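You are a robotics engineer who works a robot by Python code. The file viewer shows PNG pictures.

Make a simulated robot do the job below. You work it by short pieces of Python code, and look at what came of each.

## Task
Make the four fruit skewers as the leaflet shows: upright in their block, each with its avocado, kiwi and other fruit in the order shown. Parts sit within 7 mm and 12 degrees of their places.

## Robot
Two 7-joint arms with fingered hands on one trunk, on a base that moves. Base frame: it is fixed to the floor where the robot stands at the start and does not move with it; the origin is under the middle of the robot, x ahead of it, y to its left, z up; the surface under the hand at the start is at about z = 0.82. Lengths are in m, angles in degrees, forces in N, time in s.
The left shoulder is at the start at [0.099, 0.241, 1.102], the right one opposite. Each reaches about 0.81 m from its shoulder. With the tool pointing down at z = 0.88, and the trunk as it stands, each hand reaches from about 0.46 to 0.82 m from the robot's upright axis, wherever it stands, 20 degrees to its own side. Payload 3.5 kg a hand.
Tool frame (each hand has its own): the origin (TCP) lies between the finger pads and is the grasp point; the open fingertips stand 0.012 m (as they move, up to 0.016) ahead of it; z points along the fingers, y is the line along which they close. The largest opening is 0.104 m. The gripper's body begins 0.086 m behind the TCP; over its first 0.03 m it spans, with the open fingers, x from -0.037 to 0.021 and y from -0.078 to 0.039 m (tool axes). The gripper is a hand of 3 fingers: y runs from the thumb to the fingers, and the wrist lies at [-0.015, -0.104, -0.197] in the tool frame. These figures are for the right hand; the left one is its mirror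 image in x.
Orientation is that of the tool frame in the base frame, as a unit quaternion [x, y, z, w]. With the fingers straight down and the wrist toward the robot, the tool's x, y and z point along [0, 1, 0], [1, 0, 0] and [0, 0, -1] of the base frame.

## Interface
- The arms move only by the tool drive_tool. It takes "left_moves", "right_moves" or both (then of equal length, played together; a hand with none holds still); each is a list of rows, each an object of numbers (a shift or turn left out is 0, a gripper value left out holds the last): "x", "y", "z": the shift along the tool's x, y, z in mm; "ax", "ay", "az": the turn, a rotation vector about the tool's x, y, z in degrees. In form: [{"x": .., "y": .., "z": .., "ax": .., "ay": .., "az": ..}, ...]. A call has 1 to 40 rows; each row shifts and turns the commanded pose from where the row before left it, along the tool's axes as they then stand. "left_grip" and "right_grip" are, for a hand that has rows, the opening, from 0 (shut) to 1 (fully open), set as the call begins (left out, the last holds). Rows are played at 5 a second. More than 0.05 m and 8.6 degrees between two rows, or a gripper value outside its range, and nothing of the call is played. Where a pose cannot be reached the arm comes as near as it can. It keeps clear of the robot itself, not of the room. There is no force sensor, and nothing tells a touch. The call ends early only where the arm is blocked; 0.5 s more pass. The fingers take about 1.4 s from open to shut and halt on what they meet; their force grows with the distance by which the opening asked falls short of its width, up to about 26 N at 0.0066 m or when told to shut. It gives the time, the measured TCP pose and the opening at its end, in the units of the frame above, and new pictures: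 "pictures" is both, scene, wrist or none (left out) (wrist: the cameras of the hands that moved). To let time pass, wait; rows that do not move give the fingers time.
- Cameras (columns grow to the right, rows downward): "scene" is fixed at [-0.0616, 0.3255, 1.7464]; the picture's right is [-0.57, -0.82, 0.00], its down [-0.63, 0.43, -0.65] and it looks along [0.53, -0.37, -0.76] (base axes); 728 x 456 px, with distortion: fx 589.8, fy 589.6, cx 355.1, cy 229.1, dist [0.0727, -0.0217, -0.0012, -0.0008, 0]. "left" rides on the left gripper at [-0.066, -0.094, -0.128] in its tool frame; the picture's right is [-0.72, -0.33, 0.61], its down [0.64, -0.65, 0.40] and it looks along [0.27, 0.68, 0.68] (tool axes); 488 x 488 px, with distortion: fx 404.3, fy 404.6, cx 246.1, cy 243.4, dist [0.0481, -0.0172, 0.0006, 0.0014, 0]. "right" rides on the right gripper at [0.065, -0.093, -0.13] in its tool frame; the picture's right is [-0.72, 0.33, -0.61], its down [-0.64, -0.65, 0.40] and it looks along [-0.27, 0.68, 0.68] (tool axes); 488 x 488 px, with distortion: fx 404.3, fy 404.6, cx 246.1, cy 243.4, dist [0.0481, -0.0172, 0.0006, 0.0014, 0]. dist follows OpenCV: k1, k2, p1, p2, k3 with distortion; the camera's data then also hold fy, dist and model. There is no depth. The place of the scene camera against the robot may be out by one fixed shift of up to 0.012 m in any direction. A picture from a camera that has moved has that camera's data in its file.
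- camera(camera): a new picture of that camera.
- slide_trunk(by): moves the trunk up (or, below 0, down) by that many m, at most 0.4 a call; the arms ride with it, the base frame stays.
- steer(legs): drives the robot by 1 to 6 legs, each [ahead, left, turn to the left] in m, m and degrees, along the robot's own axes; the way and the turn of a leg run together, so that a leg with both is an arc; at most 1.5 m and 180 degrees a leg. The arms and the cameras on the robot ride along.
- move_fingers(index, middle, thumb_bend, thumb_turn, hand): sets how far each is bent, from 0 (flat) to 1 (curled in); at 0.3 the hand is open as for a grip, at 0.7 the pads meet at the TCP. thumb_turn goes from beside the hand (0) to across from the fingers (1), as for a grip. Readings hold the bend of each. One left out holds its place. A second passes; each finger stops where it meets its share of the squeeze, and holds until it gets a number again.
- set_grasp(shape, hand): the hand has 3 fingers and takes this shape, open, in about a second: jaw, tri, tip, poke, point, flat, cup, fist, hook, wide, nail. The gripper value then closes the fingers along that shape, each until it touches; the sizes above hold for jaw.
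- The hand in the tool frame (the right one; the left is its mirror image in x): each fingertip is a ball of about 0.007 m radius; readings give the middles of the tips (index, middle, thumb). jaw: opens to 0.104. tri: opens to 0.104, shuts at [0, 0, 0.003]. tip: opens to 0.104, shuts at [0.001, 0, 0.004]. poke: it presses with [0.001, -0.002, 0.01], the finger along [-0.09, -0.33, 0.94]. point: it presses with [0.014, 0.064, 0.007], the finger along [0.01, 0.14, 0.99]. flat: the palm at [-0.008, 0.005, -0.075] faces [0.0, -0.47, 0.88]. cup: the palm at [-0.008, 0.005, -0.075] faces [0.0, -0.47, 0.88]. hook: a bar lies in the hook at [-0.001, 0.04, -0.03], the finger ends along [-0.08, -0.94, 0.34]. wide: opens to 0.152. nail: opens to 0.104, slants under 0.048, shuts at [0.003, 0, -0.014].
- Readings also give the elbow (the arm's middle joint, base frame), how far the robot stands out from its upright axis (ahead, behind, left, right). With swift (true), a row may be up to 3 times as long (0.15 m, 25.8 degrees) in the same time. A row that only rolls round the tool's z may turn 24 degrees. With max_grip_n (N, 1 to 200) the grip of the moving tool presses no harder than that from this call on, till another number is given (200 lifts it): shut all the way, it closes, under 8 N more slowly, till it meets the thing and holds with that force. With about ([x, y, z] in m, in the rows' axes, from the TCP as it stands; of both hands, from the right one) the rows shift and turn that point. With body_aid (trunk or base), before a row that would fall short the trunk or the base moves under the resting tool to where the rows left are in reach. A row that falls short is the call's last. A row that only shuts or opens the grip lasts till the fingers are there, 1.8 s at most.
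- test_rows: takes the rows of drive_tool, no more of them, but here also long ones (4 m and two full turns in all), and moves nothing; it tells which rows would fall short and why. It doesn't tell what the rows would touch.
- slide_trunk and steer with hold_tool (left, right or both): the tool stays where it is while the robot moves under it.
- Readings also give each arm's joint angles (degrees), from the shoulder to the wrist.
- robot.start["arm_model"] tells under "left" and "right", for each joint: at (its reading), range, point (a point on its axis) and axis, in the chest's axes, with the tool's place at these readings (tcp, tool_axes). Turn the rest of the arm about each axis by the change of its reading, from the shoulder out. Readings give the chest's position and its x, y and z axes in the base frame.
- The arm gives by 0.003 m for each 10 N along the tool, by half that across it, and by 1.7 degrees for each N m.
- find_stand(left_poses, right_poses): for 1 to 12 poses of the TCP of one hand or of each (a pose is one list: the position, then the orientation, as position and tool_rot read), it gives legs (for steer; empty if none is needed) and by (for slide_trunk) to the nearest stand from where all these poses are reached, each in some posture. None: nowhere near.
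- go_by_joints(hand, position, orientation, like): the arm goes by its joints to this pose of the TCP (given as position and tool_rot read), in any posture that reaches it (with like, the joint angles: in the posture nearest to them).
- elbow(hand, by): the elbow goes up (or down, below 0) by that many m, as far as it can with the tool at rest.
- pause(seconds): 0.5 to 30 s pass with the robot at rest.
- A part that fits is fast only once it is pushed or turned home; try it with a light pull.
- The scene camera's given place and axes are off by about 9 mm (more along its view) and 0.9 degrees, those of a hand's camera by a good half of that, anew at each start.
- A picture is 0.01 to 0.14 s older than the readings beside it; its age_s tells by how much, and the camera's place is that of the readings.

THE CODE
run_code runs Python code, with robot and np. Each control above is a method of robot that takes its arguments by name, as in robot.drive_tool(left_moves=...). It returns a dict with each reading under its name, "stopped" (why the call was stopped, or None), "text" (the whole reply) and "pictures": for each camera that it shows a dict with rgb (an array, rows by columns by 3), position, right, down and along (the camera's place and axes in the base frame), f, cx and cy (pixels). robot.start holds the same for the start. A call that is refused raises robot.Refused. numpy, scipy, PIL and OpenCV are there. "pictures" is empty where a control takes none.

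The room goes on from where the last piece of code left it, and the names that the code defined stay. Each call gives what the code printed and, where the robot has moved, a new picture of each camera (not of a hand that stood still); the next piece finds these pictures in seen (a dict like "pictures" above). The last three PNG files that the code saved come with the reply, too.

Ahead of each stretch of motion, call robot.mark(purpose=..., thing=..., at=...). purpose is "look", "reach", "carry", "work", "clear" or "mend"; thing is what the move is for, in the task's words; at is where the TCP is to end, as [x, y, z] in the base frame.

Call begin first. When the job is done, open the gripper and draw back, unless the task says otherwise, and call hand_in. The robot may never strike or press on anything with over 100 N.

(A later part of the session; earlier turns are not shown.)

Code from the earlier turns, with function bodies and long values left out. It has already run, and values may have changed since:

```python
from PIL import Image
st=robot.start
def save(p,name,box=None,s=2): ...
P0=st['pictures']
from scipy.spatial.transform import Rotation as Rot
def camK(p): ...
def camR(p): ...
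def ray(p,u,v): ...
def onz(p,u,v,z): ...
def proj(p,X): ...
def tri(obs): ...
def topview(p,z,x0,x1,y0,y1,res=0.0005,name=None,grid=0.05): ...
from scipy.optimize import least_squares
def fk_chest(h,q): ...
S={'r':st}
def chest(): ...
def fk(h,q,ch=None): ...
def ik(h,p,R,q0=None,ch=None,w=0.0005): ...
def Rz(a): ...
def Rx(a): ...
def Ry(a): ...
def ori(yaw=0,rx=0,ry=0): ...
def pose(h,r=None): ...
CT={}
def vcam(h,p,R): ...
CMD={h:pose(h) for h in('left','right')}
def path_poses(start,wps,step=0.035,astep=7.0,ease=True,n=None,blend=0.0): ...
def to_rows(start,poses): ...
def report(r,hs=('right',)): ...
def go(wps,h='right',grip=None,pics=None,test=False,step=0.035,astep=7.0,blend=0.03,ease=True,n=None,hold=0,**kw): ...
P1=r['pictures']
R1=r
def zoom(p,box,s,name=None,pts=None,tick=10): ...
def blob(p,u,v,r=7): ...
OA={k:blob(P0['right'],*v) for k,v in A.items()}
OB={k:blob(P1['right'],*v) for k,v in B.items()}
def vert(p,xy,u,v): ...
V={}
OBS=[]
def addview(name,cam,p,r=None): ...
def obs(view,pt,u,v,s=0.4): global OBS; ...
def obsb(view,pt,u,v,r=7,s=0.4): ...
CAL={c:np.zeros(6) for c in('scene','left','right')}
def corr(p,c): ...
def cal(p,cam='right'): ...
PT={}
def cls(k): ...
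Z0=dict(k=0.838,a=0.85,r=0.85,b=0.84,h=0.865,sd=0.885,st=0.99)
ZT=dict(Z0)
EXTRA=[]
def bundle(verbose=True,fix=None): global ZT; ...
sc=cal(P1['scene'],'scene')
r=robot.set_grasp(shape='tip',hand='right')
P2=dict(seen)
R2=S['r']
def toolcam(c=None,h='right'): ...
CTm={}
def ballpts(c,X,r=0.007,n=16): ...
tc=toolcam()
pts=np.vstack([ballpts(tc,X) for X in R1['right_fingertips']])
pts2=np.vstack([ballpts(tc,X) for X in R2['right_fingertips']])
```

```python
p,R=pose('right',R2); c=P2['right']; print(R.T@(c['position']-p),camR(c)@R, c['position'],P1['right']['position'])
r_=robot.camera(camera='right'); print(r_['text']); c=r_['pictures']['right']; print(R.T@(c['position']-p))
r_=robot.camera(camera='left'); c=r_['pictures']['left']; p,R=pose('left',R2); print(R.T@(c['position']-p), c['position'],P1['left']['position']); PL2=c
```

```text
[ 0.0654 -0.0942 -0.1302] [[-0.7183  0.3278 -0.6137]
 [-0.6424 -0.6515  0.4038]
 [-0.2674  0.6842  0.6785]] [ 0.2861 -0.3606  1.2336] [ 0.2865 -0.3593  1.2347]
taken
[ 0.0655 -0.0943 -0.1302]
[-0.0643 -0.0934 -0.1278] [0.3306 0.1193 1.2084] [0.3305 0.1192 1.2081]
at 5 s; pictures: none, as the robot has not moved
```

```python
CTm={h:CT[h] for h in CT}
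TIPS=[([0.0062,0.0586,0.0034],(251,225),1.5),([-0.0107,0.0583,0.0046],(273.6,246.8),1.5),([0.0,0.0583,0.0023],(260,232.7),1.5),([0.0004,-0.0593,0.0027],(144,479),6)]
def tipres(C,Pn,Z):
    c=toolcam(C['right']); return np.concatenate([(proj(c,np.array(X))-uv)/s for X,uv,s in TIPS])
EXTRA[:]=[tipres]
obs('s1','s3t',535,169.5,0.8); obs('s1','s4t',551.3,156,1.0)
EXTRA.append(lambda C,Pn,Z:(Pn['s4t'][:2]-Pn['s4d'][:2])/0.0015)
addview('r2','right',P2['right'],R2)
def track(view,names,r=7,maxd=6):
    c=cal(V[view]['p'],V[view]['cam']); out={}
    for k in names:
        uv=proj(c,PT[k])
        if 5<uv[0]<482 and 5<uv[1]<482:
            b=blob(V[view]['p'],*uv,r); d=np.array(b[:2])-uv
            if np.hypot(*d)<maxd: obs(view,k,b[0],b[1]); out[k]=(np.round(d,1).tolist(),float(b[2]))
    return out
print(track('r2',list(OB)))
bundle(2)
print(tipres(CAL,None,None))
```

```text
{'k1': ([0.2, 0.8], 4.0), 'a2': ([0.4, 0.9], 5.3), 'k2': ([0.3, 1.0], 5.4), 'a3': ([0.2, 0.8], 5.2), 'r1': ([0.1, 0.7], 4.3), 'h4': ([-0.1, 0.5], 7.5), 'h3': ([-0.2, 0.3], 7.5), 'h2': ([-0.3, 0.3], 7.8), 'h1': ([-0.4, 0.2], 8.2), 'a4': ([0.0, 0.8], 4.3), 'k3': ([0.1, 0.9], 5.3), 'k4': ([-0.2, 0.8], 4.7), 'a5': ([0.3, 1.2], 6.9)}
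scene [ 1.7 -2.8 12.7] [0.04 0.66 1.27] +- [5.6 5.8 6.6] [0.29 0.27 0.26]
left [-2.8  0.3 -1. ] [ 0.03 -0.36 -0.15] +- [2.9 2.6 3.4] [0.3  0.31 0.26]
right [6.  1.4 4.3] [-0.18  0.39 -0.36] +- [1.1 1.  2.2] [0.26 0.27 0.22]
{'a': 0.8456, 'b': 0.84, 'h': 0.8599, 'k': 0.8377, 'r': 0.8461, 'sd': 0.8888, 'st': 0.9881} cost 9.8 n 61
a1 [ 0.5438 -0.4799  0.8456] [2.6 1.9 2.9]
a2 [ 0.487  -0.4336  0.8456] [2.2 1.4 2.9]
a3 [ 0.5111 -0.3129  0.8456] [2.2 1.1 2.9]
a4 [ 0.5712 -0.1943  0.8456] [2.6 1.6 2.8]
a5 [ 0.4205 -0.3043  0.8456] [2.  1.  2.9]
a6 [ 0.4824 -0.1503  0.8456] [2.5 1.9 2.9]
b1 [ 0.4162 -0.113   0.84  ] [26.3 24.2 50. ]
h1 [ 0.7074 -0.012   0.8599] [3.3 2.6 2.9]
h2 [ 0.7132 -0.0751  0.8599] [3.3 2.3 2.9]
h3 [ 0.7191 -0.1382  0.8599] [3.3 2.1 2.9]
h4 [ 0.725  -0.2013  0.8599] [3.3 1.9 2.9]
k1 [ 0.5667 -0.417   0.8377] [2.6 1.5 2.8]
k2 [ 0.4766 -0.3749  0.8377] [2.2 1.2 2.8]
k3 [ 0.4849 -0.2088  0.8377] [2.2 1.4 2.8]
k4 [ 0.5405 -0.1013  0.8377] [2.6 2.  2.8]
k5 [ 0.363  -0.1223  0.8377] [2.3 2.1 2.8]
r1 [ 0.5627 -0.3292  0.8461] [3.1 1.2 4.1]
s2t [ 0.3782 -0.3472  0.9881] [1.8 0.8 2.7]
s3d [ 0.3837 -0.3965  0.8888] [2.  1.3 4.4]
s3t [ 0.3839 -0.3964  0.9881] [1.8 0.9 2.7]
s4d [ 0.3896 -0.4459  0.8888] [2.2 1.7 4.4]
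s4t [ 0.3898 -0.4459  0.9881] [2.4 2.  2.7]
big []
[ 0.1854 -0.1327 -0.5848  0.504   0.7341 -0.2931 -0.0374 -0.4939]
at 5 s; pictures: none, as the robot has not moved
```

```python
Rg=ori(18,0,12); PIN=np.array([0.001,0,0.004])
def tcp_for(X,R,off): return np.array(X)-R@off
tgt=tcp_for([PT['s4t'][0],PT['s4t'][1],1.003],Rg,PIN)
robot.mark(purpose='reach',thing='skewer',at=tcp_for([PT['s4t'][0],PT['s4t'][1],0.943],Rg,PIN).tolist())
r=go([(tgt,Rg)],grip=0.3,pics='wrist',step=0.025)
print(r['right_fingertips'],r['right_bend'])
def newview(name,r,h='right'):
    addview(name,h,r['pictures'][h],r); p,R=pose(h,r); c=r['pictures'][h]
    V[name]['cmd']=CMD[h]; V[name]['r']=r
    print(name,'cam-in-tool err',np.round((c['position']-p-R@CT[h][0])*1000,1),'cam vs cmd',np.round((c['position']-CMD[h][0]-CMD[h][1]@CT[h][0])*1000,1))
    return cal(c,h)
c=newview('r3',r)
print(track('r3',[k for k in PT if k[0]!='s']))
pts=np.vstack([ballpts(toolcam(),X) for X in r['right_fingertips']]+[proj(c,np.array([PT[k] for k in PT if k[0]=='s']))])
zoom(c,(0,200,330,488),3.5,'a.png',pts,20)
```

```text
right t 7.8 stop None p [ 0.3911 -0.4455  1.0077] err mm [0.7 2.1 1. ] deg [-0.29 -0.28 -0.19] w 0.0307 q [76.8, 110.5, -52.8, 113.5, 120.9, -63.2, -10.3]
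[[0.0004, 0.0225, 0.0036], [-0.0091, -0.004, -0.047], [-0.0006, -0.0227, 0.0032]] [0.58, 0.93, 0.59, 1.0]
r3 cam-in-tool err [-1.8  1.9  1.4] cam vs cmd [-1.7  5.   1.9]
{'a1': ([-1.3, -3.3], 2.1), 'a2': ([-0.3, -0.4], 6.0), 'a3': ([-0.2, -0.3], 5.3), 'a4': ([-0.2, -0.4], 4.4), 'a5': ([0.9, -0.3], 4.8), 'h2': ([-0.2, -0.5], 7.4), 'h3': ([-0.2, -0.4], 7.5), 'h4': ([-0.0, -0.3], 7.5), 'k2': ([-0.3, -0.4], 6.1), 'k3': ([-0.1, -0.4], 5.4), 'k4': ([-0.1, -0.2], 4.5), 'r1': ([-0.2, -0.2], 4.7)}
at 8 s; pictures: scene, right, a.png
```

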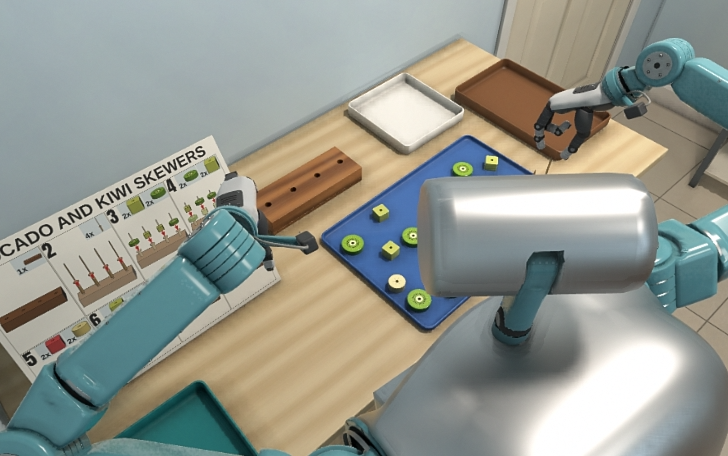

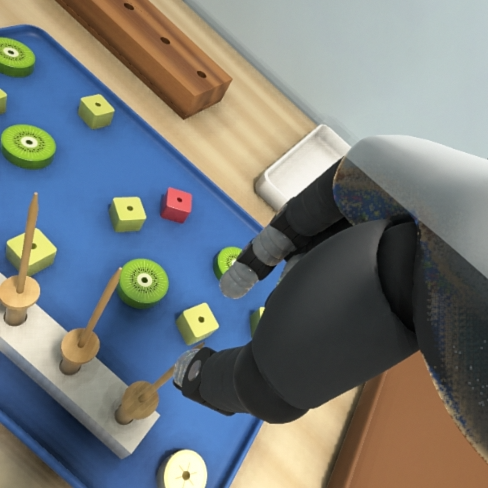

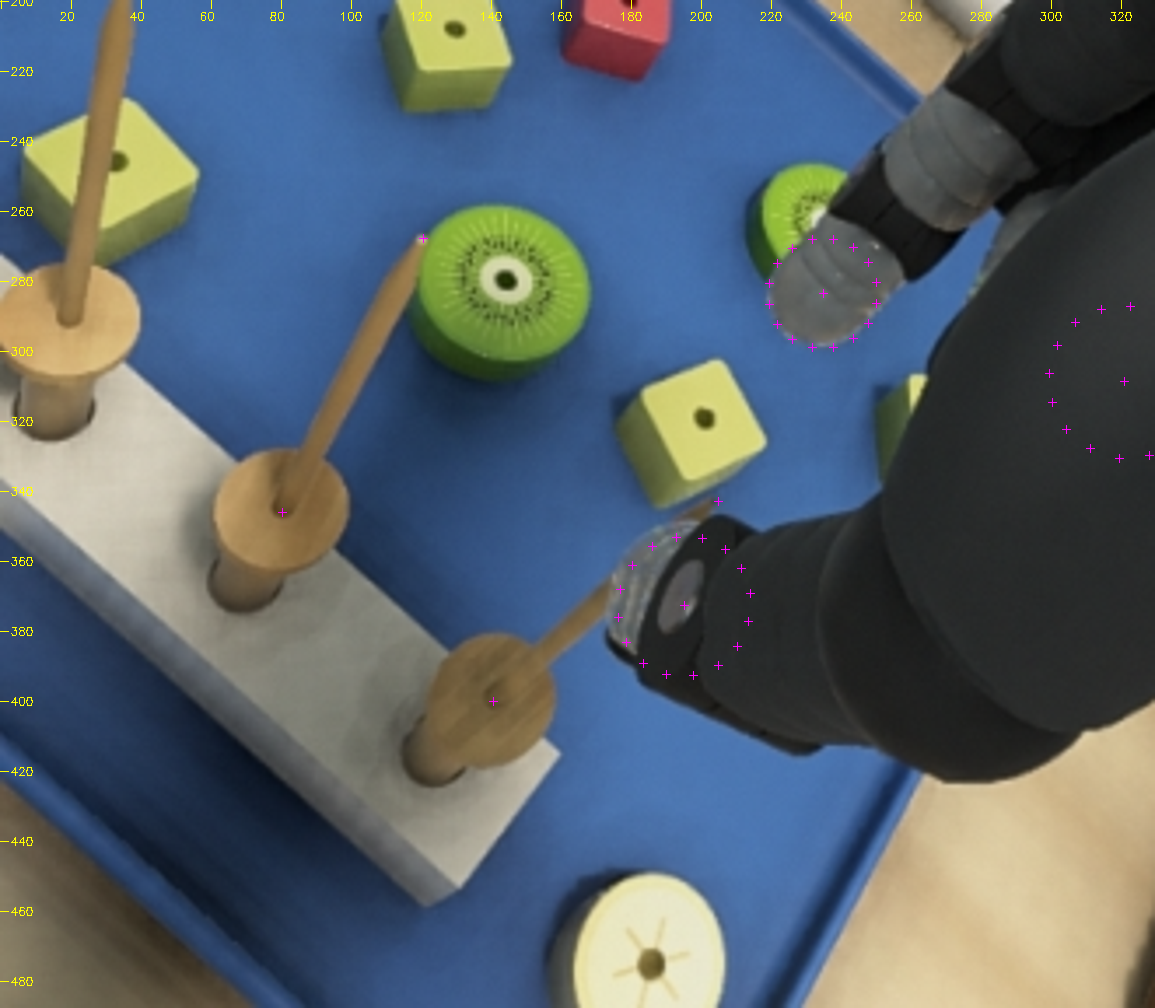

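```python
print(r['text'])
c0=r['pictures']['right']; c1=seen['right']
print(c0['position'],c0['age_s'],c1['position'],c1['age_s'])
r_=robot.camera(camera='right'); print({k:v for k,v in r_.items() if k!='pictures'}); c2=r_['pictures']['right']; print(c2['position'])
for c in(c0,c1,c2): print(blob(c,144.5,280),blob(c,201,319))
def tool_from_cam(c,h='right'):
    M=camR(c); U,_,Vt=np.linalg.svd(M); M=U@Vt
    U,_,Vt=np.linalg.svd(CT[h][1]); R=M.T@(U@Vt); return np.array(c['position'])-R@CT[h][0],R
for nm,cc,rr in(('r1',P1['right'],R1),('r2',P2['right'],R2),('r3',c2,r)):
    print(nm,'fromcam',tool_from_cam(cc)[0],'read',pose('right',rr)[0],'fk',fk('right',rr['right_joint angles'],(np.array(rr['chest position']),np.array(rr['chest axes']).T))[0])
print(CMD['right'][0])
```

```text
clock: 7.8
left_position: [0.4662, 0.1165, 1.1046]
left_tool_rot: [0.803, 0.569, 0.011, 0.177]
left_width: 0.1035
left_shape: jaw
left_bend: [0.3, 0.3, 0.3, 0.97]
left_fingertips: [[-0.0058, 0.0575, 0.0029], [0.0117, 0.059, 0.0046], [0.0003, -0.0588, 0.0018]]
left_joint angles: [109.4, 53.5, -59.7, 133.7, 73.5, -79.3, 66.7]
left_elbow: [0.2969, 0.4661, 1.1383]
right_position: [0.3911, -0.4455, 1.0077]
right_tool_rot: [0.586, 0.804, 0.061, -0.081]
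right_width: 0.0307
right_shape: tip
right_bend: [0.58, 0.93, 0.59, 1.0]
right_fingertips: [[0.0004, 0.0225, 0.0036], [-0.0091, -0.004, -0.047], [-0.0006, -0.0227, 0.0032]]
right_joint angles: [76.8, 110.5, -52.8, 113.5, 120.9, -63.2, -10.3]
right_elbow: [0.0293, -0.5278, 1.1523]
right joints allow a turn about the tool's z of: [200.0, -90.0]
trunk travel left (down, up): [-0.2, 0.554]
robot x, y, heading: [0.0001, -0.0026, 0.2]
stands out: [0.54, 0.24, 0.537, 0.603]
chest position: [0.0804, -0.0025, 1.1056]
chest axes: [[0.9752, 0.0004, -0.2214], [0.0, 1.0, 0.002], [0.2214, -0.0019, 0.9752]]
[ 0.2894 -0.4367  1.1487] 0.113 [ 0.2894 -0.4367  1.1487] 0.113
{'stopped': None, 'text': 'taken', 'taken': ''}
[ 0.2894 -0.4367  1.1487]
(np.float64(144.11), np.float64(279.68), np.float64(6.1)) (np.float64(200.84), np.float64(319.14), np.float64(6.0))
(np.float64(144.11), np.float64(279.68), np.float64(6.1)) (np.float64(200.85), np.float64(319.15), np.float64(6.0))
(np.float64(144.11), np.float64(279.68), np.float64(6.1)) (np.float64(200.84), np.float64(319.14), np.float64(6.0))
r1 fromcam [ 0.3955 -0.3886  1.1052] read [ 0.3969 -0.3907  1.1047] fk [ 0.3969 -0.3912  1.1043]
r2 fromcam [ 0.3951 -0.39    1.1041] read [ 0.3969 -0.3902  1.1034] fk [ 0.3969 -0.3906  1.1033]
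r3 fromcam [ 0.3896 -0.4439  1.0093] read [ 0.3911 -0.4455  1.0077] fk [ 0.3916 -0.4451  1.0076]
[ 0.3904 -0.4476  1.0067]
at 8 s; pictures: none, as the robot has not moved
```

```python
V['r3']['r']=r; V['r1']['r']=R1; V['r2']['r']=R2; V['r0']['r']=st; V['l0']['r']=st; V['l1']['r']=R1
for v in V.values(): v.setdefault('raw',v['p'])
def refresh():
    for h in('left','right'):
        vs=[v for v in V.values() if v['cam']==h]
        off=np.mean([v['tool'][1].T@(v['raw']['position']-v['tool'][0]) for v in vs],0)
        CTm[h]=(off,CT[h][1])
        for v in vs:
            p=dict(v['raw']); p['position']=0.5*(v['raw']['position']+v['tool'][0]+v['tool'][1]@off); v['p']=p
def newview(name,r,h='right',pic=None):
    addview(name,h,pic or r['pictures'][h],r); V[name]['raw']=V[name]['p']; V[name]['cmd']=CMD[h]; V[name]['r']=r; refresh()
    return cal(V[name]['p'],h)
def vc(name):
    v=V[name]; return corr(v['p'],CAL[v['cam']]+v.get('D',np.zeros(6)))
def tool_true(name):
    c=vc(name); t=toolcam(h=V[name]['cam']); R=camR(c).T@camR(t); return c['position']-R@t['position'],R
refresh(); print(CTm['right'][0])
OBS=[o for o in OBS if not(o[0]=='r3' and o[1] in('a1','a5'))]
def montage(ims,name,cols=3):
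    h=max(i.shape[0] for i in ims); w=max(i.shape[1] for i in ims); rows=(len(ims)+cols-1)//cols
    M=np.zeros((rows*(h+4),min(cols,len(ims))*(w+4),3),np.uint8)
    for k,i in enumerate(ims): y,x=(k//cols)*(h+4),(k%cols)*(w+4); M[y:y+i.shape[0],x:x+i.shape[1]]=i
    Image.fromarray(M).save(name)
def crop(c,uv,half=25,s=8,pts=None,tick=10):
    u,v=int(round(uv[0])),int(round(uv[1])); return zoom(c,(u-half,v-half,u+half,v+half),s,None,pts,tick)
def circ(X,r,n=24,R=np.eye(3)):
    t=np.linspace(0,2*np.pi,n,endpoint=False); return np.array(X)+r*np.c_[np.cos(t),np.sin(t),0*t]@R.T
c=vc('r3'); ims=[]
for k,uv in dict(s2d=(19.5,291),s3d=(80.5,345),s4d=(141,399)).items():
    X=onz(c,*uv,ZT['sd']); ims.append(crop(c,uv,28,7,proj(c,np.vstack([X,circ(X,0.011)]))))
for k in('s2t','s3t','s4t'): ims.append(crop(c,proj(c,PT[k]),28,7,[proj(c,PT[k])]))
montage(ims,'a.png')
```

```text
[ 0.0661 -0.0934 -0.13  ]
at 8 s; pictures: a.png
```

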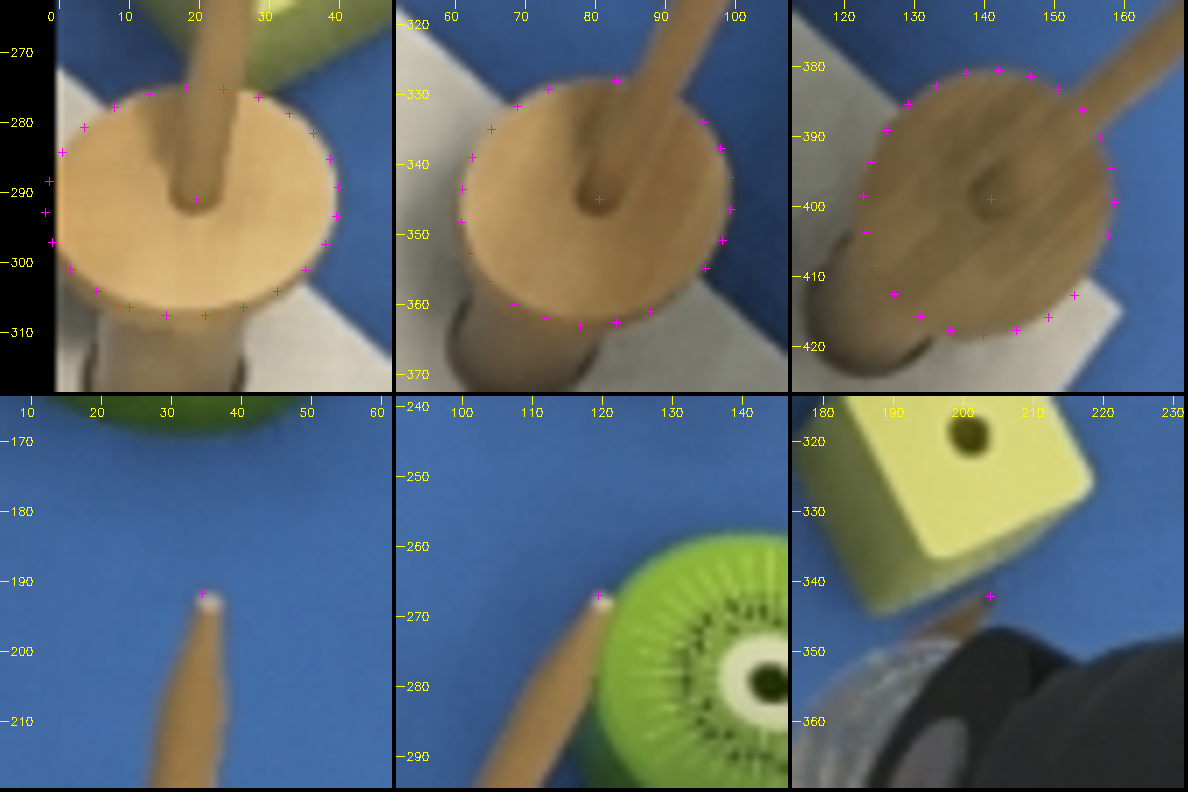

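```python
obs('r3','s2d',19.6,290.4,0.5);obs('r3','s3d',80.4,344.5,0.5);obs('r3','s4d',141,398.6,0.5)
obs('r3','s2t',35.4,193,0.5);obs('r3','s3t',120,268,0.5);obs('r3','s4t',203.2,343,0.8)
obsb('r3','b2',185.5,475,9)
Z0['b']=0.842
TIPS.append(([0.0004,0.0225,0.0036],(234.3,283),1.5))
bundle(2)
p,R=tool_true('r3'); print(p,p-CMD['right'][0],np.degrees(Rot.from_matrix(R@CMD['right'][1].T).as_rotvec()))
for k in('s4d','s4t'): print(k,R.T@(PT[k]-p))
```

```text
scene [ 1.7 -1.6 12.5] [0.12 0.65 1.28] +- [5.2 5.  5.6] [0.26 0.25 0.23]
left [-3.2  0.3 -0.9] [ 0.04 -0.41 -0.16] +- [2.9 2.5 3.3] [0.28 0.3  0.25]
right [7.  2.2 4.7] [-0.12  0.37 -0.37] +- [0.9 0.7 2. ] [0.17 0.23 0.18]
{'a': 0.845, 'b': 0.842, 'h': 0.8596, 'k': 0.837, 'r': 0.8452, 'sd': 0.8897, 'st': 0.9868} cost 11.6 n 78
a1 [ 0.5451 -0.481   0.845 ] [1.8 1.3 2. ]
a2 [ 0.4881 -0.4346  0.845 ] [1.7 0.9 1.9]
a3 [ 0.5123 -0.3137  0.845 ] [1.8 0.8 1.9]
a4 [ 0.5725 -0.1948  0.845 ] [2.2 1.3 1.9]
a5 [ 0.4215 -0.3052  0.845 ] [1.7 0.8 2. ]
a6 [ 0.4834 -0.1506  0.845 ] [2.2 1.6 2. ]
b1 [ 0.4157 -0.112   0.842 ] [26.3 24.2 50. ]
b2 [ 0.3975 -0.5066  0.842 ] [16.7 10.4 50. ]
h1 [ 0.7085 -0.0121  0.8597] [3.  2.1 2.1]
h2 [ 0.7144 -0.0754  0.8597] [2.9 1.9 2.1]
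h3 [ 0.7203 -0.1386  0.8596] [2.8 1.7 2.1]
h4 [ 0.7263 -0.2018  0.8596] [2.8 1.5 2.1]
k1 [ 0.5681 -0.4179  0.837 ] [1.9 1.1 2. ]
k2 [ 0.4778 -0.3758  0.837 ] [1.7 0.8 1.9]
k3 [ 0.486  -0.2093  0.837 ] [1.9 1.1 1.9]
k4 [ 0.5416 -0.1015  0.837 ] [2.3 1.6 1.9]
k5 [ 0.3639 -0.1226  0.837 ] [2.1 1.8 2. ]
r1 [ 0.5641 -0.33    0.8452] [2.1 0.9 2.2]
s2d [ 0.3792 -0.3484  0.8897] [1.6 0.9 2.1]
s2t [ 0.3792 -0.3483  0.9868] [1.4 0.6 1.5]
s3d [ 0.3846 -0.3976  0.8897] [1.5 0.7 2.1]
s3t [ 0.385  -0.3977  0.9868] [1.4 0.6 1.5]
s4d [ 0.3905 -0.4469  0.8897] [1.5 0.8 2.1]
s4t [ 0.3905 -0.4471  0.9868] [1.5 0.7 1.5]
big []
[ 0.3909 -0.4453  1.0083] [0.0006 0.0023 0.0016] [-0.3295 -0.3664 -0.2811]
s4d [-0.0251 -0.0014  0.1159]
s4t [-0.0058 -0.001   0.0207]
at 8 s; pictures: none, as the robot has not moved
```

```python
PIN=np.array([0.0003,0,0.0035])
def shift(d,**kw): return go([(CMD['right'][0]+np.array(d,float),CMD['right'][1])],**kw)
d=np.array([0.3905,-0.447,0.945])-(p+R@PIN); print(d)
r=shift(d,step=0.02,pics='wrist')
c=newview('r4',r)
print(track('r4',[k for k in PT if k[0]!='s'],8))
pts=np.vstack([ballpts(toolcam(),X) for X in r['right_fingertips']]+[proj(c,np.array([PT[k] for k in PT if k[0]=='s']))]+[proj(c,np.linspace(PT['s4d'],PT['s4t'],15))])
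zoom(c,(100,230,300,430),5,'a.png',pts,20)
```

```text
[-0.0002 -0.0026 -0.0599]
right t 9.0 stop None p [ 0.3911 -0.4488  0.9466] err mm [ 0.9  1.4 -0.2] deg [-0.29 -0.28 -0.19] w 0.0307 q [75.0, 111.7, -63.7, 115.6, 119.9, -52.3, -15.9]
{'a3': ([0.8, 2.3], 5.7), 'a4': ([0.9, 2.7], 4.7), 'a5': ([-2.0, 2.0], 13.7), 'h4': ([0.4, 2.3], 7.6), 'k2': ([0.6, 2.0], 6.4), 'k3': ([1.6, 3.0], 5.8), 'r1': ([0.5, 2.2], 4.9), 'b2': ([0.7, 1.6], 9.8)}
at 9 s; pictures: scene, right, a.png
```

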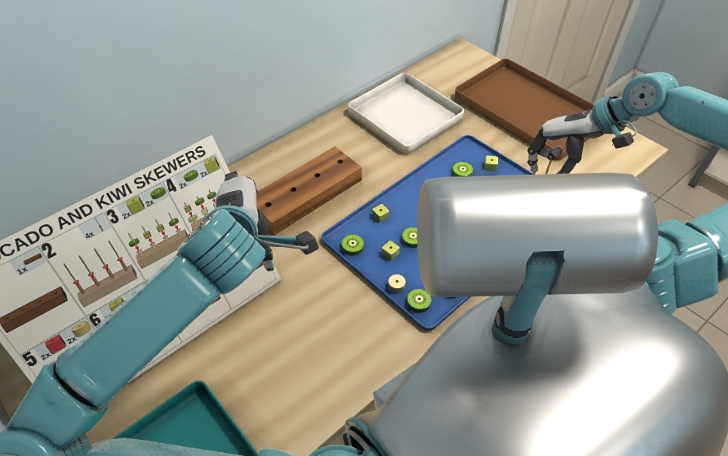

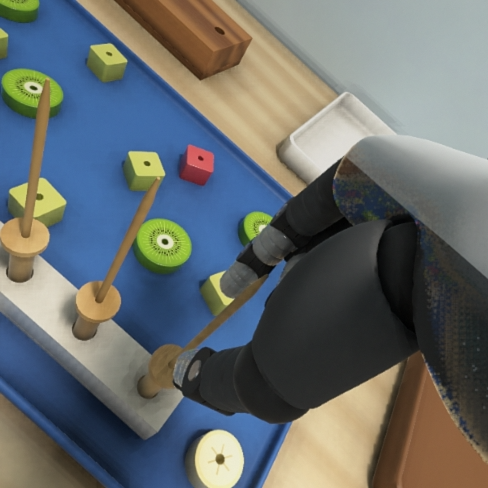

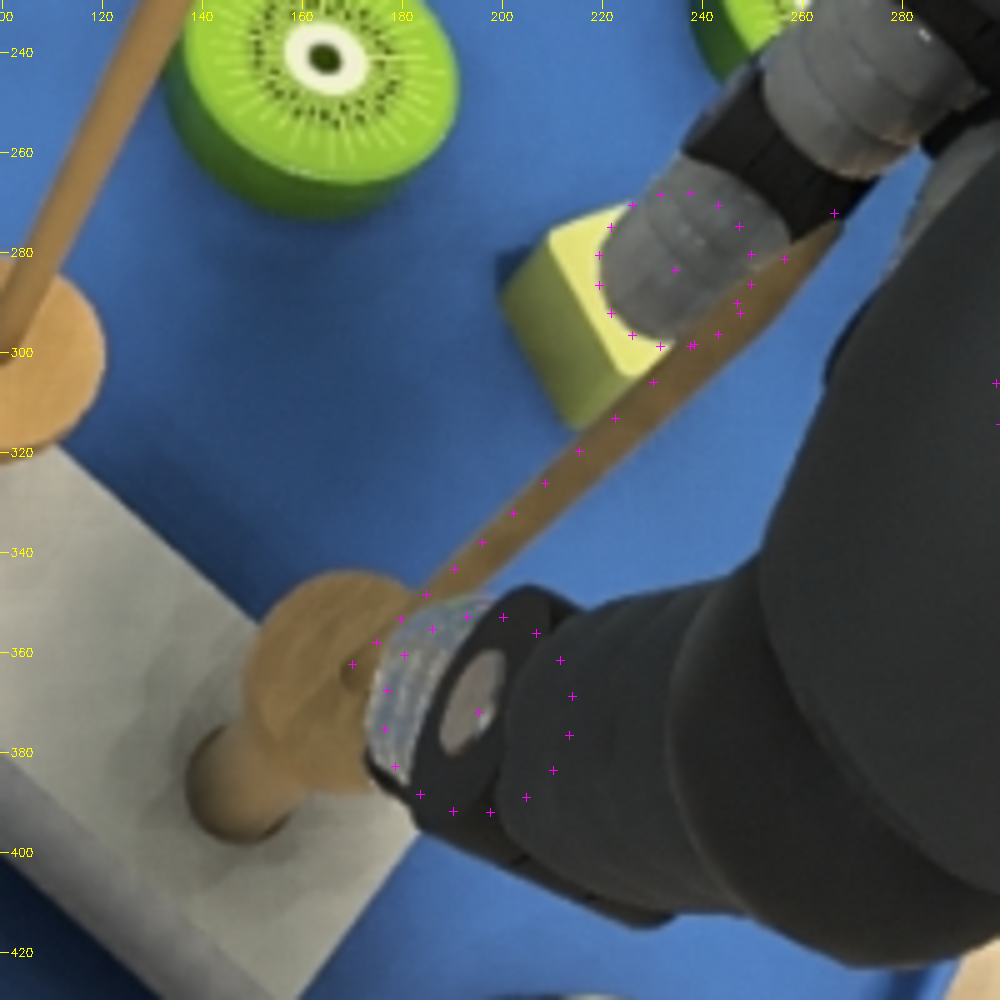

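```python
def snap(h='right'): return robot.camera(camera=h)['pictures'][h]
c2=snap(); print(c2['position'],r['pictures']['right']['position'],c2['age_s'],r['pictures']['right']['age_s'])
print(blob(c2,164.5,241),blob(r['pictures']['right'],164.5,241))
OBS=[o for o in OBS if o[0]!='r4']
c=newview('r4',r,pic=c2)
print(track('r4',['a3','a4','h4','k2','r1','b2'],8))
pts=np.vstack([proj(c,np.array([PT[k] for k in PT if k[0]=='s']))])
ims=[]
for k in('s2d','s3d','s4d'): ims.append(crop(c,proj(c,PT[k]),28,7,proj(c,np.vstack([PT[k],circ(PT[k],0.0108)]))))
for k in('s2t','s3t','s4t'): ims.append(crop(c,proj(c,PT[k]),28,7,[proj(c,PT[k])]))
montage(ims,'a.png')
```

```text
[ 0.2901 -0.4404  1.0879] [ 0.2901 -0.4404  1.0879] 0.126 0.126
(np.float64(164.52), np.float64(241.28), np.float64(6.4)) (np.float64(164.52), np.float64(241.28), np.float64(6.4))
{'a3': ([0.8, 2.3], 5.7), 'a4': ([0.9, 2.7], 4.7), 'h4': ([0.4, 2.3], 7.6), 'k2': ([0.6, 2.0], 6.4), 'r1': ([0.5, 2.2], 4.9), 'b2': ([0.7, 1.6], 9.9)}
at 9 s; pictures: a.png
```

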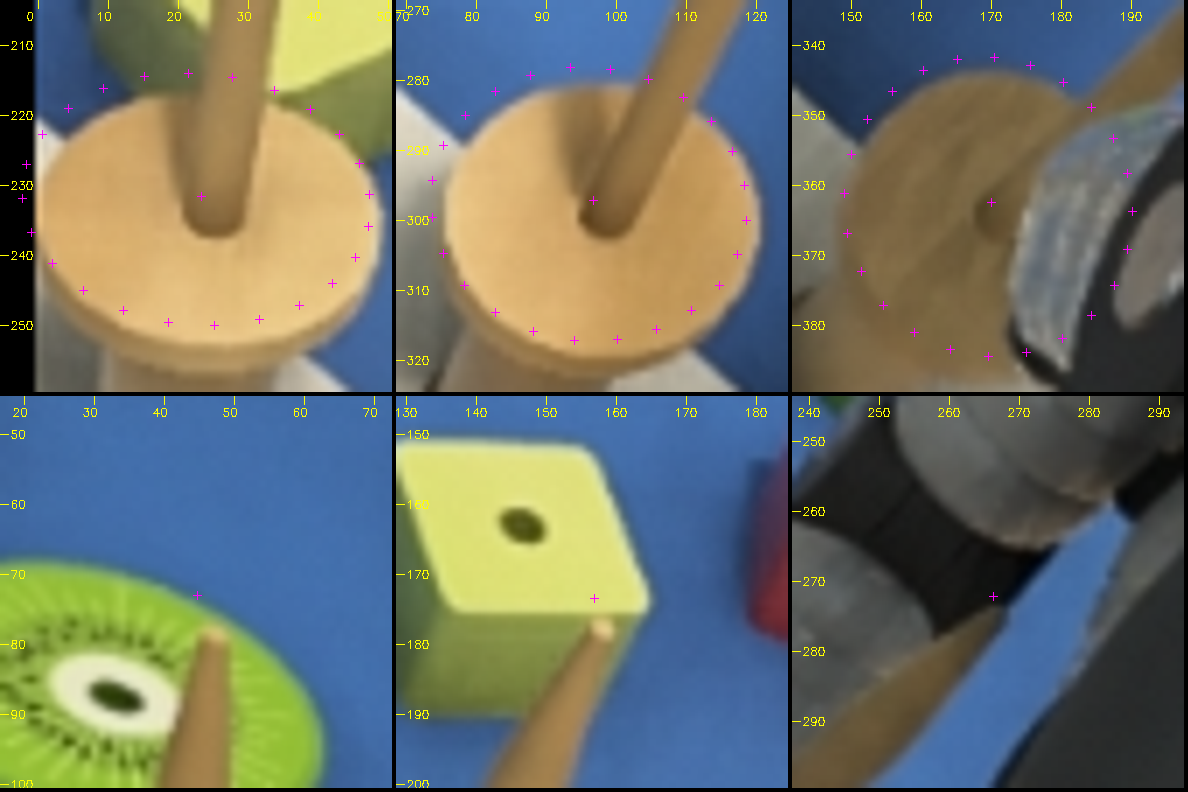

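```python
import inspect
obs('r4','s2d',25.1,234.4,0.5);obs('r4','s3d',98.6,299.4,0.5);obs('r4','s4d',171.2,364.4,0.7)
obs('r4','s2t',47.2,78.5,0.5);obs('r4','s3t',157.8,177.6,0.5);obs('r4','s4t',267.5,275,1.0)
SIGV=[0.0007,0.13]
def bundle(verbose=True):
    global ZT
    names=sorted({o[1] for o in OBS}); views=sorted({o[0] for o in OBS}); cams=['scene','left','right']
    for k in names:
        if k not in PT:
            o=[o for o in OBS if o[1]==k][-1]; PT[k]=onz(cal(V[o[0]]['p'],V[o[0]]['cam']),o[2],o[3],ZT.get(cls(k),0.85))
    zk=sorted(Z0)
    x0=np.r_[np.concatenate([CAL[c] for c in cams]),np.concatenate([V[v].get('D',np.zeros(6)) for v in views]),np.concatenate([PT[k] for k in names]),[ZT.get(k,Z0[k]) for k in zk]]
    ni={k:i for i,k in enumerate(names)}
    byv={v:[o for o in OBS if o[0]==v] for v in views}
    arr={v:([ni[o[1]] for o in byv[v]],np.array([o[2:4] for o in byv[v]]),np.array([o[4] for o in byv[v]])[:,None]) for v in views}
    cache={}
    def un(x):
        C={c:x[6*i:6*i+6] for i,c in enumerate(cams)}; D=x[18:18+6*len(views)].reshape(-1,6)
        X=x[18+6*len(views):len(x)-len(zk)].reshape(-1,3); return C,D,X,dict(zip(zk,x[-len(zk):]))
    def f(x,detail=False):
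        C,D,X,Z=un(x); out=[]; det=[]
        for i,v in enumerate(views):
            ii,uv,sg=arr[v]; cc=C[V[v]['cam']]+D[i]; key=(v,cc.tobytes(),X[ii].tobytes())
            if key not in cache: cache[key]=proj(corr(V[v]['p'],cc),X[ii])-uv
            e=cache[key]; out.append((e/sg).ravel())
            if detail: det+= [(v,o[1],ee) for o,ee in zip(byv[v],e)]
            out.append(D[i]/np.r_[[SIGV[0]]*3,[np.radians(SIGV[1])]*3])
        out+= [C['scene']/np.r_[0.008,0.008,0.012,[np.radians(0.7)]*3],C['left']/np.r_[0.004,0.004,0.005,[np.radians(0.4)]*3],C['right']/np.r_[0.004,0.004,0.005,[np.radians(0.4)]*3]]
        out.append([(X[ni[k],2]-Z[cls(k)])/0.0003 for k in names if cls(k) in Z])
        out.append([(Z[k]-Z0[k])/0.02 for k in zk])
        H=X[[ni['h%d'%i] for i in(1,2,3,4)]]; out.append(((H[2:]-2*H[1:-1]+H[:-2])/0.0001).ravel())
        Pn={k:X[ni[k]] for k in names}
        for e in EXTRA: out.append(np.atleast_1d(e(C,Pn,Z)))
        return det if detail else np.concatenate([np.asarray(o,float) for o in out])
    s=least_squares(f,x0,x_scale=0.001,loss='soft_l1',f_scale=2.0,max_nfev=15,ftol=1e-4)
    C,D,X,Z=un(s.x); ZT=Z
    for c in cams: CAL[c]=C[c].copy()
    for k in names: PT[k]=X[ni[k]].copy()
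    for i,v in enumerate(views): V[v]['D']=D[i].copy()
    cov=np.linalg.inv(s.jac.T@s.jac); sd=un(np.sqrt(np.diag(cov)))
    if verbose:
        for c in (cams if verbose>1 else ['right']): print(c,np.round(C[c][:3]*1000,1),np.round(np.degrees(C[c][3:]),2),'+-',np.round(sd[0][c][:3]*1000,1),np.round(np.degrees(sd[0][c][3:]),2))
        print({k:round(float(v),4) for k,v in Z.items()},'cost',round(s.cost,1),'n',len(OBS))
        if verbose>1:
            for k in names: print(k,PT[k],np.round(sd[2][ni[k]]*1000,1))
            for i,v in enumerate(views): print(v,np.round(D[i][:3]*1000,1),np.round(np.degrees(D[i][3:]),2))
        print('big',[(v,k,np.round(e,1).tolist()) for v,k,e in f(s.x,True) if np.abs(e).max()>1.0])
bundle(2)
def stat(name):
    p,R=tool_true(name); cm=V[name]['cmd']; print(name,'true',p,'true-cmd mm',np.round((p-cm[0])*1000,1),np.round(np.degrees(Rot.from_matrix(R@cm[1].T).as_rotvec()),2)); return p,R
stat('r3'); p,R=stat('r4')
a,b=[R.T@(PT[k]-p) for k in('s4d','s4t')]; print(a+(b-a)*(0.0035-a[2])/(b[2]-a[2]))
```

```text
scene [ 1.2 -0.4  7.3] [0.12 0.56 1.23] +- [5.2 5.  5.7] [0.27 0.27 0.26]
left [-5.5  1.2 -1.4] [ 0.   -0.35 -0.22] +- [3.5 3.1 3.3] [0.3  0.32 0.25]
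right [7.  2.7 4.3] [-0.04  0.39 -0.4 ] +- [0.9 0.7 2. ] [0.18 0.23 0.19]
{'a': 0.8432, 'b': 0.8394, 'h': 0.8582, 'k': 0.8352, 'r': 0.8434, 'sd': 0.8882, 'st': 0.9858} cost 12.4 n 90
a1 [ 0.5465 -0.4816  0.8432] [1.8 1.3 1.9]
a2 [ 0.4891 -0.435   0.8432] [1.6 0.9 1.9]
a3 [ 0.5133 -0.3134  0.8432] [1.7 0.9 1.9]
a4 [ 0.5737 -0.1937  0.8432] [2.1 1.4 1.9]
a5 [ 0.4219 -0.3049  0.8432] [1.6 0.8 1.9]
a6 [ 0.4842 -0.1495  0.8432] [2.2 1.7 1.9]
b1 [ 0.4165 -0.1111  0.8394] [3.6 3.1 5.6]
b2 [ 0.3983 -0.5076  0.8394] [2.5 1.6 5.5]
h1 [ 0.7103 -0.0099  0.8582] [2.9 2.3 2.1]
h2 [ 0.7163 -0.0735  0.8582] [2.8 2.1 2.1]
h3 [ 0.7223 -0.1371  0.8582] [2.7 1.8 2.1]
h4 [ 0.7283 -0.2007  0.8581] [2.6 1.7 2.1]
k1 [ 0.5695 -0.4181  0.8352] [1.8 1.1 1.9]
k2 [ 0.4786 -0.3758  0.8352] [1.6 0.8 1.9]
k3 [ 0.4868 -0.2085  0.8352] [1.9 1.2 1.9]
k4 [ 0.5426 -0.1     0.8352] [2.3 1.7 1.9]
k5 [ 0.3639 -0.1214  0.8352] [2.1 1.8 1.9]
r1 [ 0.5655 -0.3297  0.8434] [1.9 1.  2. ]
s2d [ 0.3794 -0.3484  0.8882] [1.5 0.9 1.9]
s2t [ 0.3793 -0.3483  0.9858] [1.4 0.7 1.5]
s3d [ 0.385  -0.3979  0.8882] [1.5 0.7 1.9]
s3t [ 0.3851 -0.3979  0.9858] [1.4 0.6 1.4]
s4d [ 0.3909 -0.4475  0.8882] [1.5 0.8 1.9]
s4t [ 0.3909 -0.4477  0.9858] [1.4 0.7 1.5]
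l0 [ 0.  -0.2 -0. ] [ 0.05  0.01 -0.03]
l1 [-0.2  0.2 -0. ] [-0.05 -0.05  0.01]
r0 [0.1 0.  0.3] [-0.03  0.04 -0.05]
r1 [-0.1  0.2  0.1] [ 0.03  0.   -0.04]
r2 [-0.1  0.  -0. ] [-0.03  0.02  0.03]
r3 [0.2 0.3 0.1] [-0.04 -0.   -0.02]
r4 [-0.1 -0.5 -0.6] [ 0.07 -0.05  0.03]
s1 [ 0. -0.  0.] [0.   0.02 0.03]
big []
r3 true [ 0.391  -0.4457  1.0079] true-cmd mm [0.6 1.9 1.2] [-0.36 -0.35 -0.28]
r4 true [ 0.391  -0.4484  0.9477] true-cmd mm [0.8 1.8 0.9] [-0.3  -0.31 -0.27]
[0.0001 0.0002 0.0035]
at 9 s; pictures: none, as the robot has not moved
```

```python
CMD['right']=tool_true('r4')
def grip(g,N=None,pics='wrist'):
    kw={} if N is None else dict(max_grip_n=N)
    r=robot.drive_tool(right_moves=[dict(x=0.0)],right_grip=float(g),pictures=pics,**kw); S['r']=r; report(r); print('tips',r['right_fingertips'],r['right_bend']); return r
r=grip(0,15)
c=newview('r5',r)
print(track('r5',['a3','a4','h4','k2','r1','b2'],8))
pts=np.vstack([proj(c,np.array([PT[k] for k in PT if k[0]=='s']))]+[proj(c,np.linspace(PT['s4d'],PT['s4t'],15))])
zoom(c,(100,230,300,430),5,'a.png',pts,20)
```

```text
right t 10.7 stop None p [ 0.3912 -0.4489  0.947 ] err mm [ 0.2 -0.5 -0.7] deg [0.01 0.02 0.08] w 0.0 q [75.1, 111.7, -63.7, 115.6, 119.8, -52.3, -15.9]
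tips [[0.0022, 0.0065, 0.0039], [-0.0084, -0.0042, -0.0496], [-0.0001, -0.0061, 0.0026]] [0.69, 0.95, 0.7, 1.0]
{'a3': ([0.8, 1.0], 5.8), 'a4': ([0.9, 1.3], 4.7), 'h4': ([0.6, 1.2], 7.5), 'k2': ([0.7, 0.8], 6.4), 'r1': ([0.6, 1.0], 4.8), 'b2': ([0.8, 0.4], 9.7)}
at 11 s; pictures: scene, right, a.png
```

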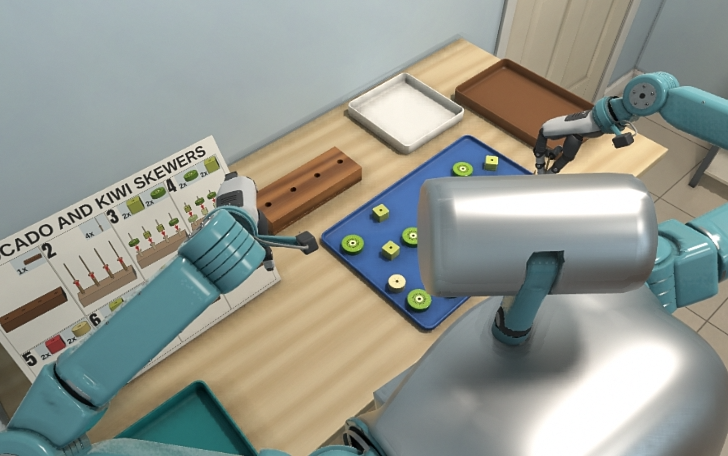

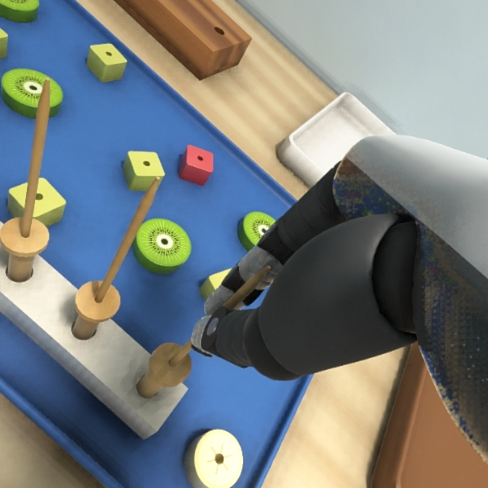

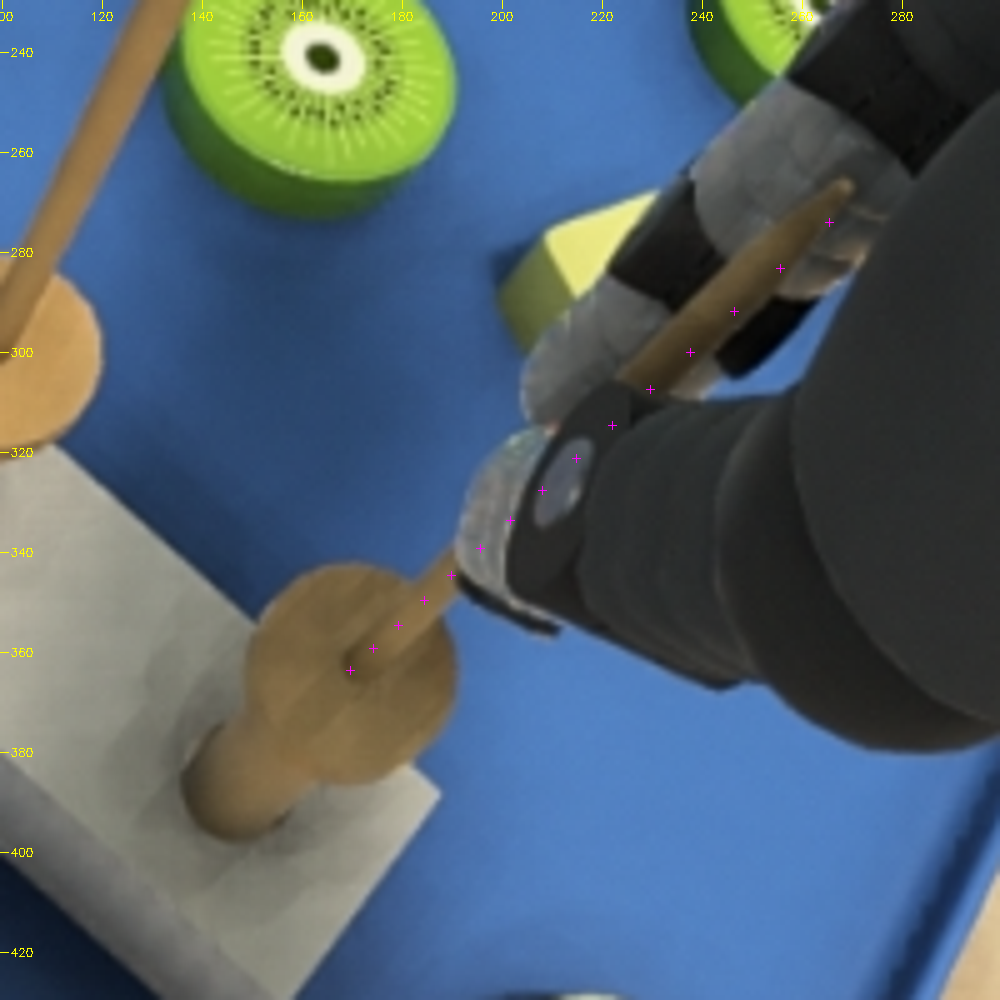

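```python
robot.mark(purpose='carry',thing='skewer',at=[0.7103,-0.0099,0.945])
r=go([(CMD['right'][0]+[0,0,0.06],CMD['right'][1])],step=0.015,pics='wrist')
print(r['right_fingertips'])
c=newview('r6',r)
print(track('r6',['a2','a3','a4','h2','h3','h4','k2','k3','r1','b2'],8))
zoom(c,(100,230,300,430),5,'a.png',None,20)
```

```text
right t 12.9 stop None p [ 0.3883 -0.4498  1.005 ] err mm [-2.7 -1.4 -2.7] deg [0.01 0.02 0.08] w 0.0 q [76.2, 111.1, -53.3, 112.7, 121.8, -62.9, -11.9]
[[0.0022, 0.0065, 0.0039], [-0.0089, -0.0028, -0.0584], [-0.0001, -0.0061, 0.0026]]
{'a3': ([0.0, 2.3], 5.3), 'a4': ([0.1, 2.0], 4.4), 'h3': ([0.2, 2.0], 7.7), 'h4': ([0.2, 2.0], 7.5), 'k2': ([-0.2, 2.4], 6.0), 'k3': ([0.2, 2.2], 5.4), 'r1': ([-0.1, 2.3], 4.6), 'b2': ([-0.3, 3.5], 8.2)}
at 13 s; pictures: scene, right, a.png
```

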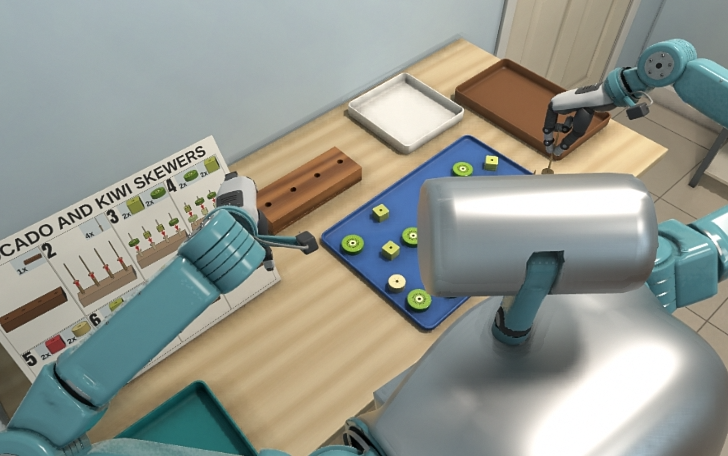

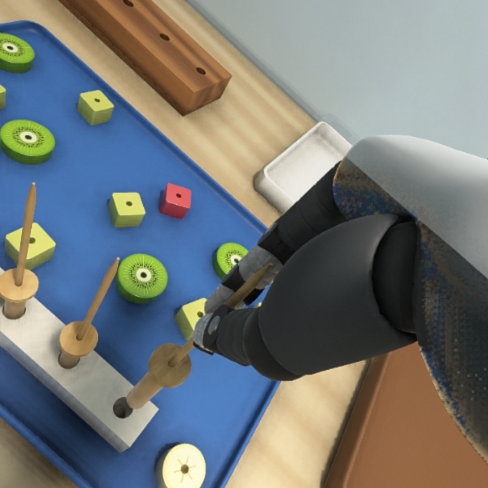

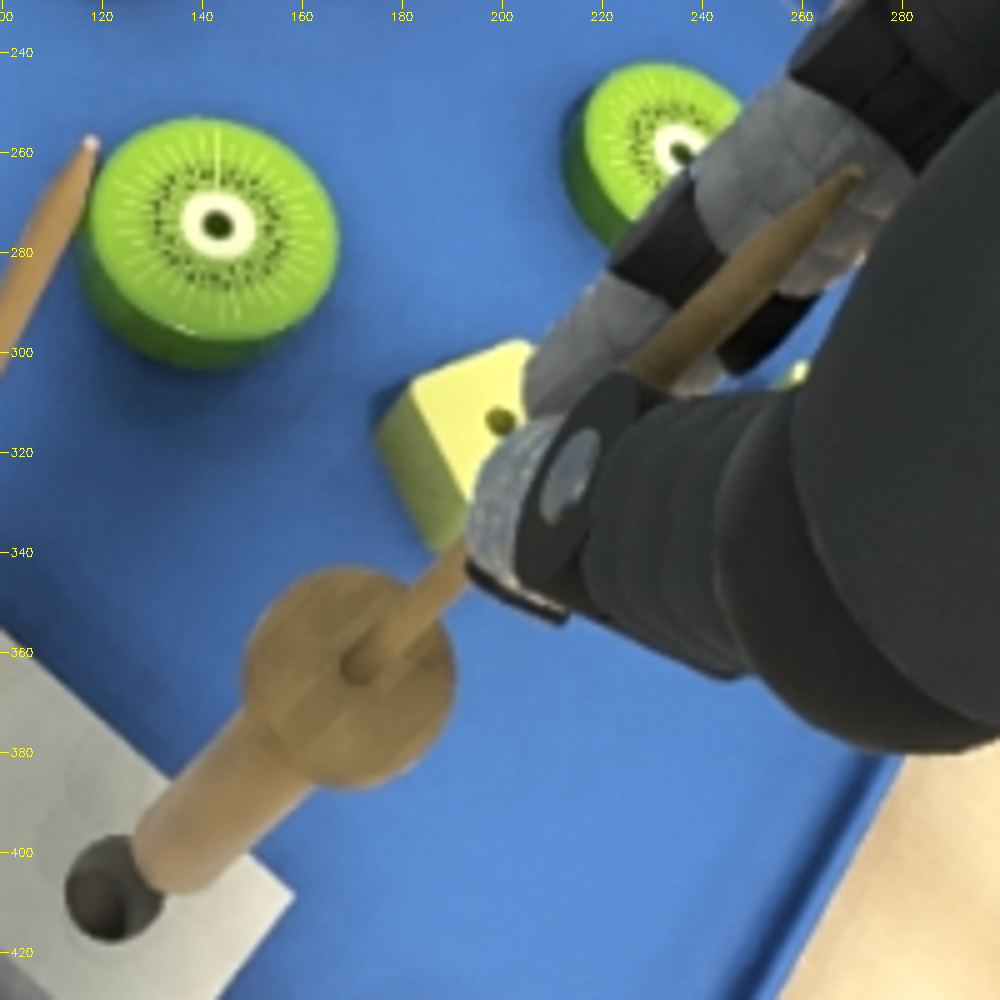

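```python
obs('r6','s3t',117.6,258,0.5); obs('r6','s2t',33.7,184.3,0.8)
OBS=[o for o in OBS if not(o[0]=='r6' and o[1]=='b2')]
bundle(); stat('r5'); stat('r6')
tc=toolcam()
# the skewer as it stood, in the tool frame
p,R=tool_true('r4'); D0=R.T@(PT['s4d']-p); T0=R.T@(PT['s4t']-p); ax0=(T0-D0)/np.linalg.norm(T0-D0); LP=np.linalg.norm(T0-D0); print(D0,T0,LP)
def frame(ax):
    a=np.cross(ax,[0,1,0]); a/=np.linalg.norm(a); return np.c_[a,np.cross(ax,a),ax]
def skpts(D,ax,LH=0.066,rh=0.006):
    F=frame(ax); return np.vstack([D,D+ax*LP,circ(D,0.0108,20,F),circ(D-ax*LH,rh,14,F),D-ax*LH])
raw=V['r6']['raw']; t2=dict(tc); t2['rgb']=raw['rgb']
zoom(t2,(115,330,205,420),11,'a.png',proj(tc,skpts(D0,ax0)))
print(proj(tc,T0))
```

```text
right [6.7 2.8 4.4] [-0.02  0.4  -0.41] +- [0.9 0.7 2. ] [0.16 0.23 0.18]
{'a': 0.8423, 'b': 0.8393, 'h': 0.8573, 'k': 0.8343, 'r': 0.8424, 'sd': 0.8875, 'st': 0.9852} cost 15.9 n 105
big []
r5 true [ 0.3909 -0.4489  0.9476] true-cmd mm [-0.1 -0.5 -0.1] [-0.08 -0.03 -0.01]
r6 true [ 0.3893 -0.45    1.0059] true-cmd mm [-1.7 -1.5 -1.7] [-0.06  0.01 -0.03]
[-0.0111  0.0001  0.0586] [ 0.0084  0.0004 -0.0371] 0.09772744195027011
[267.1651 275.2127]
at 13 s; pictures: a.png
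```

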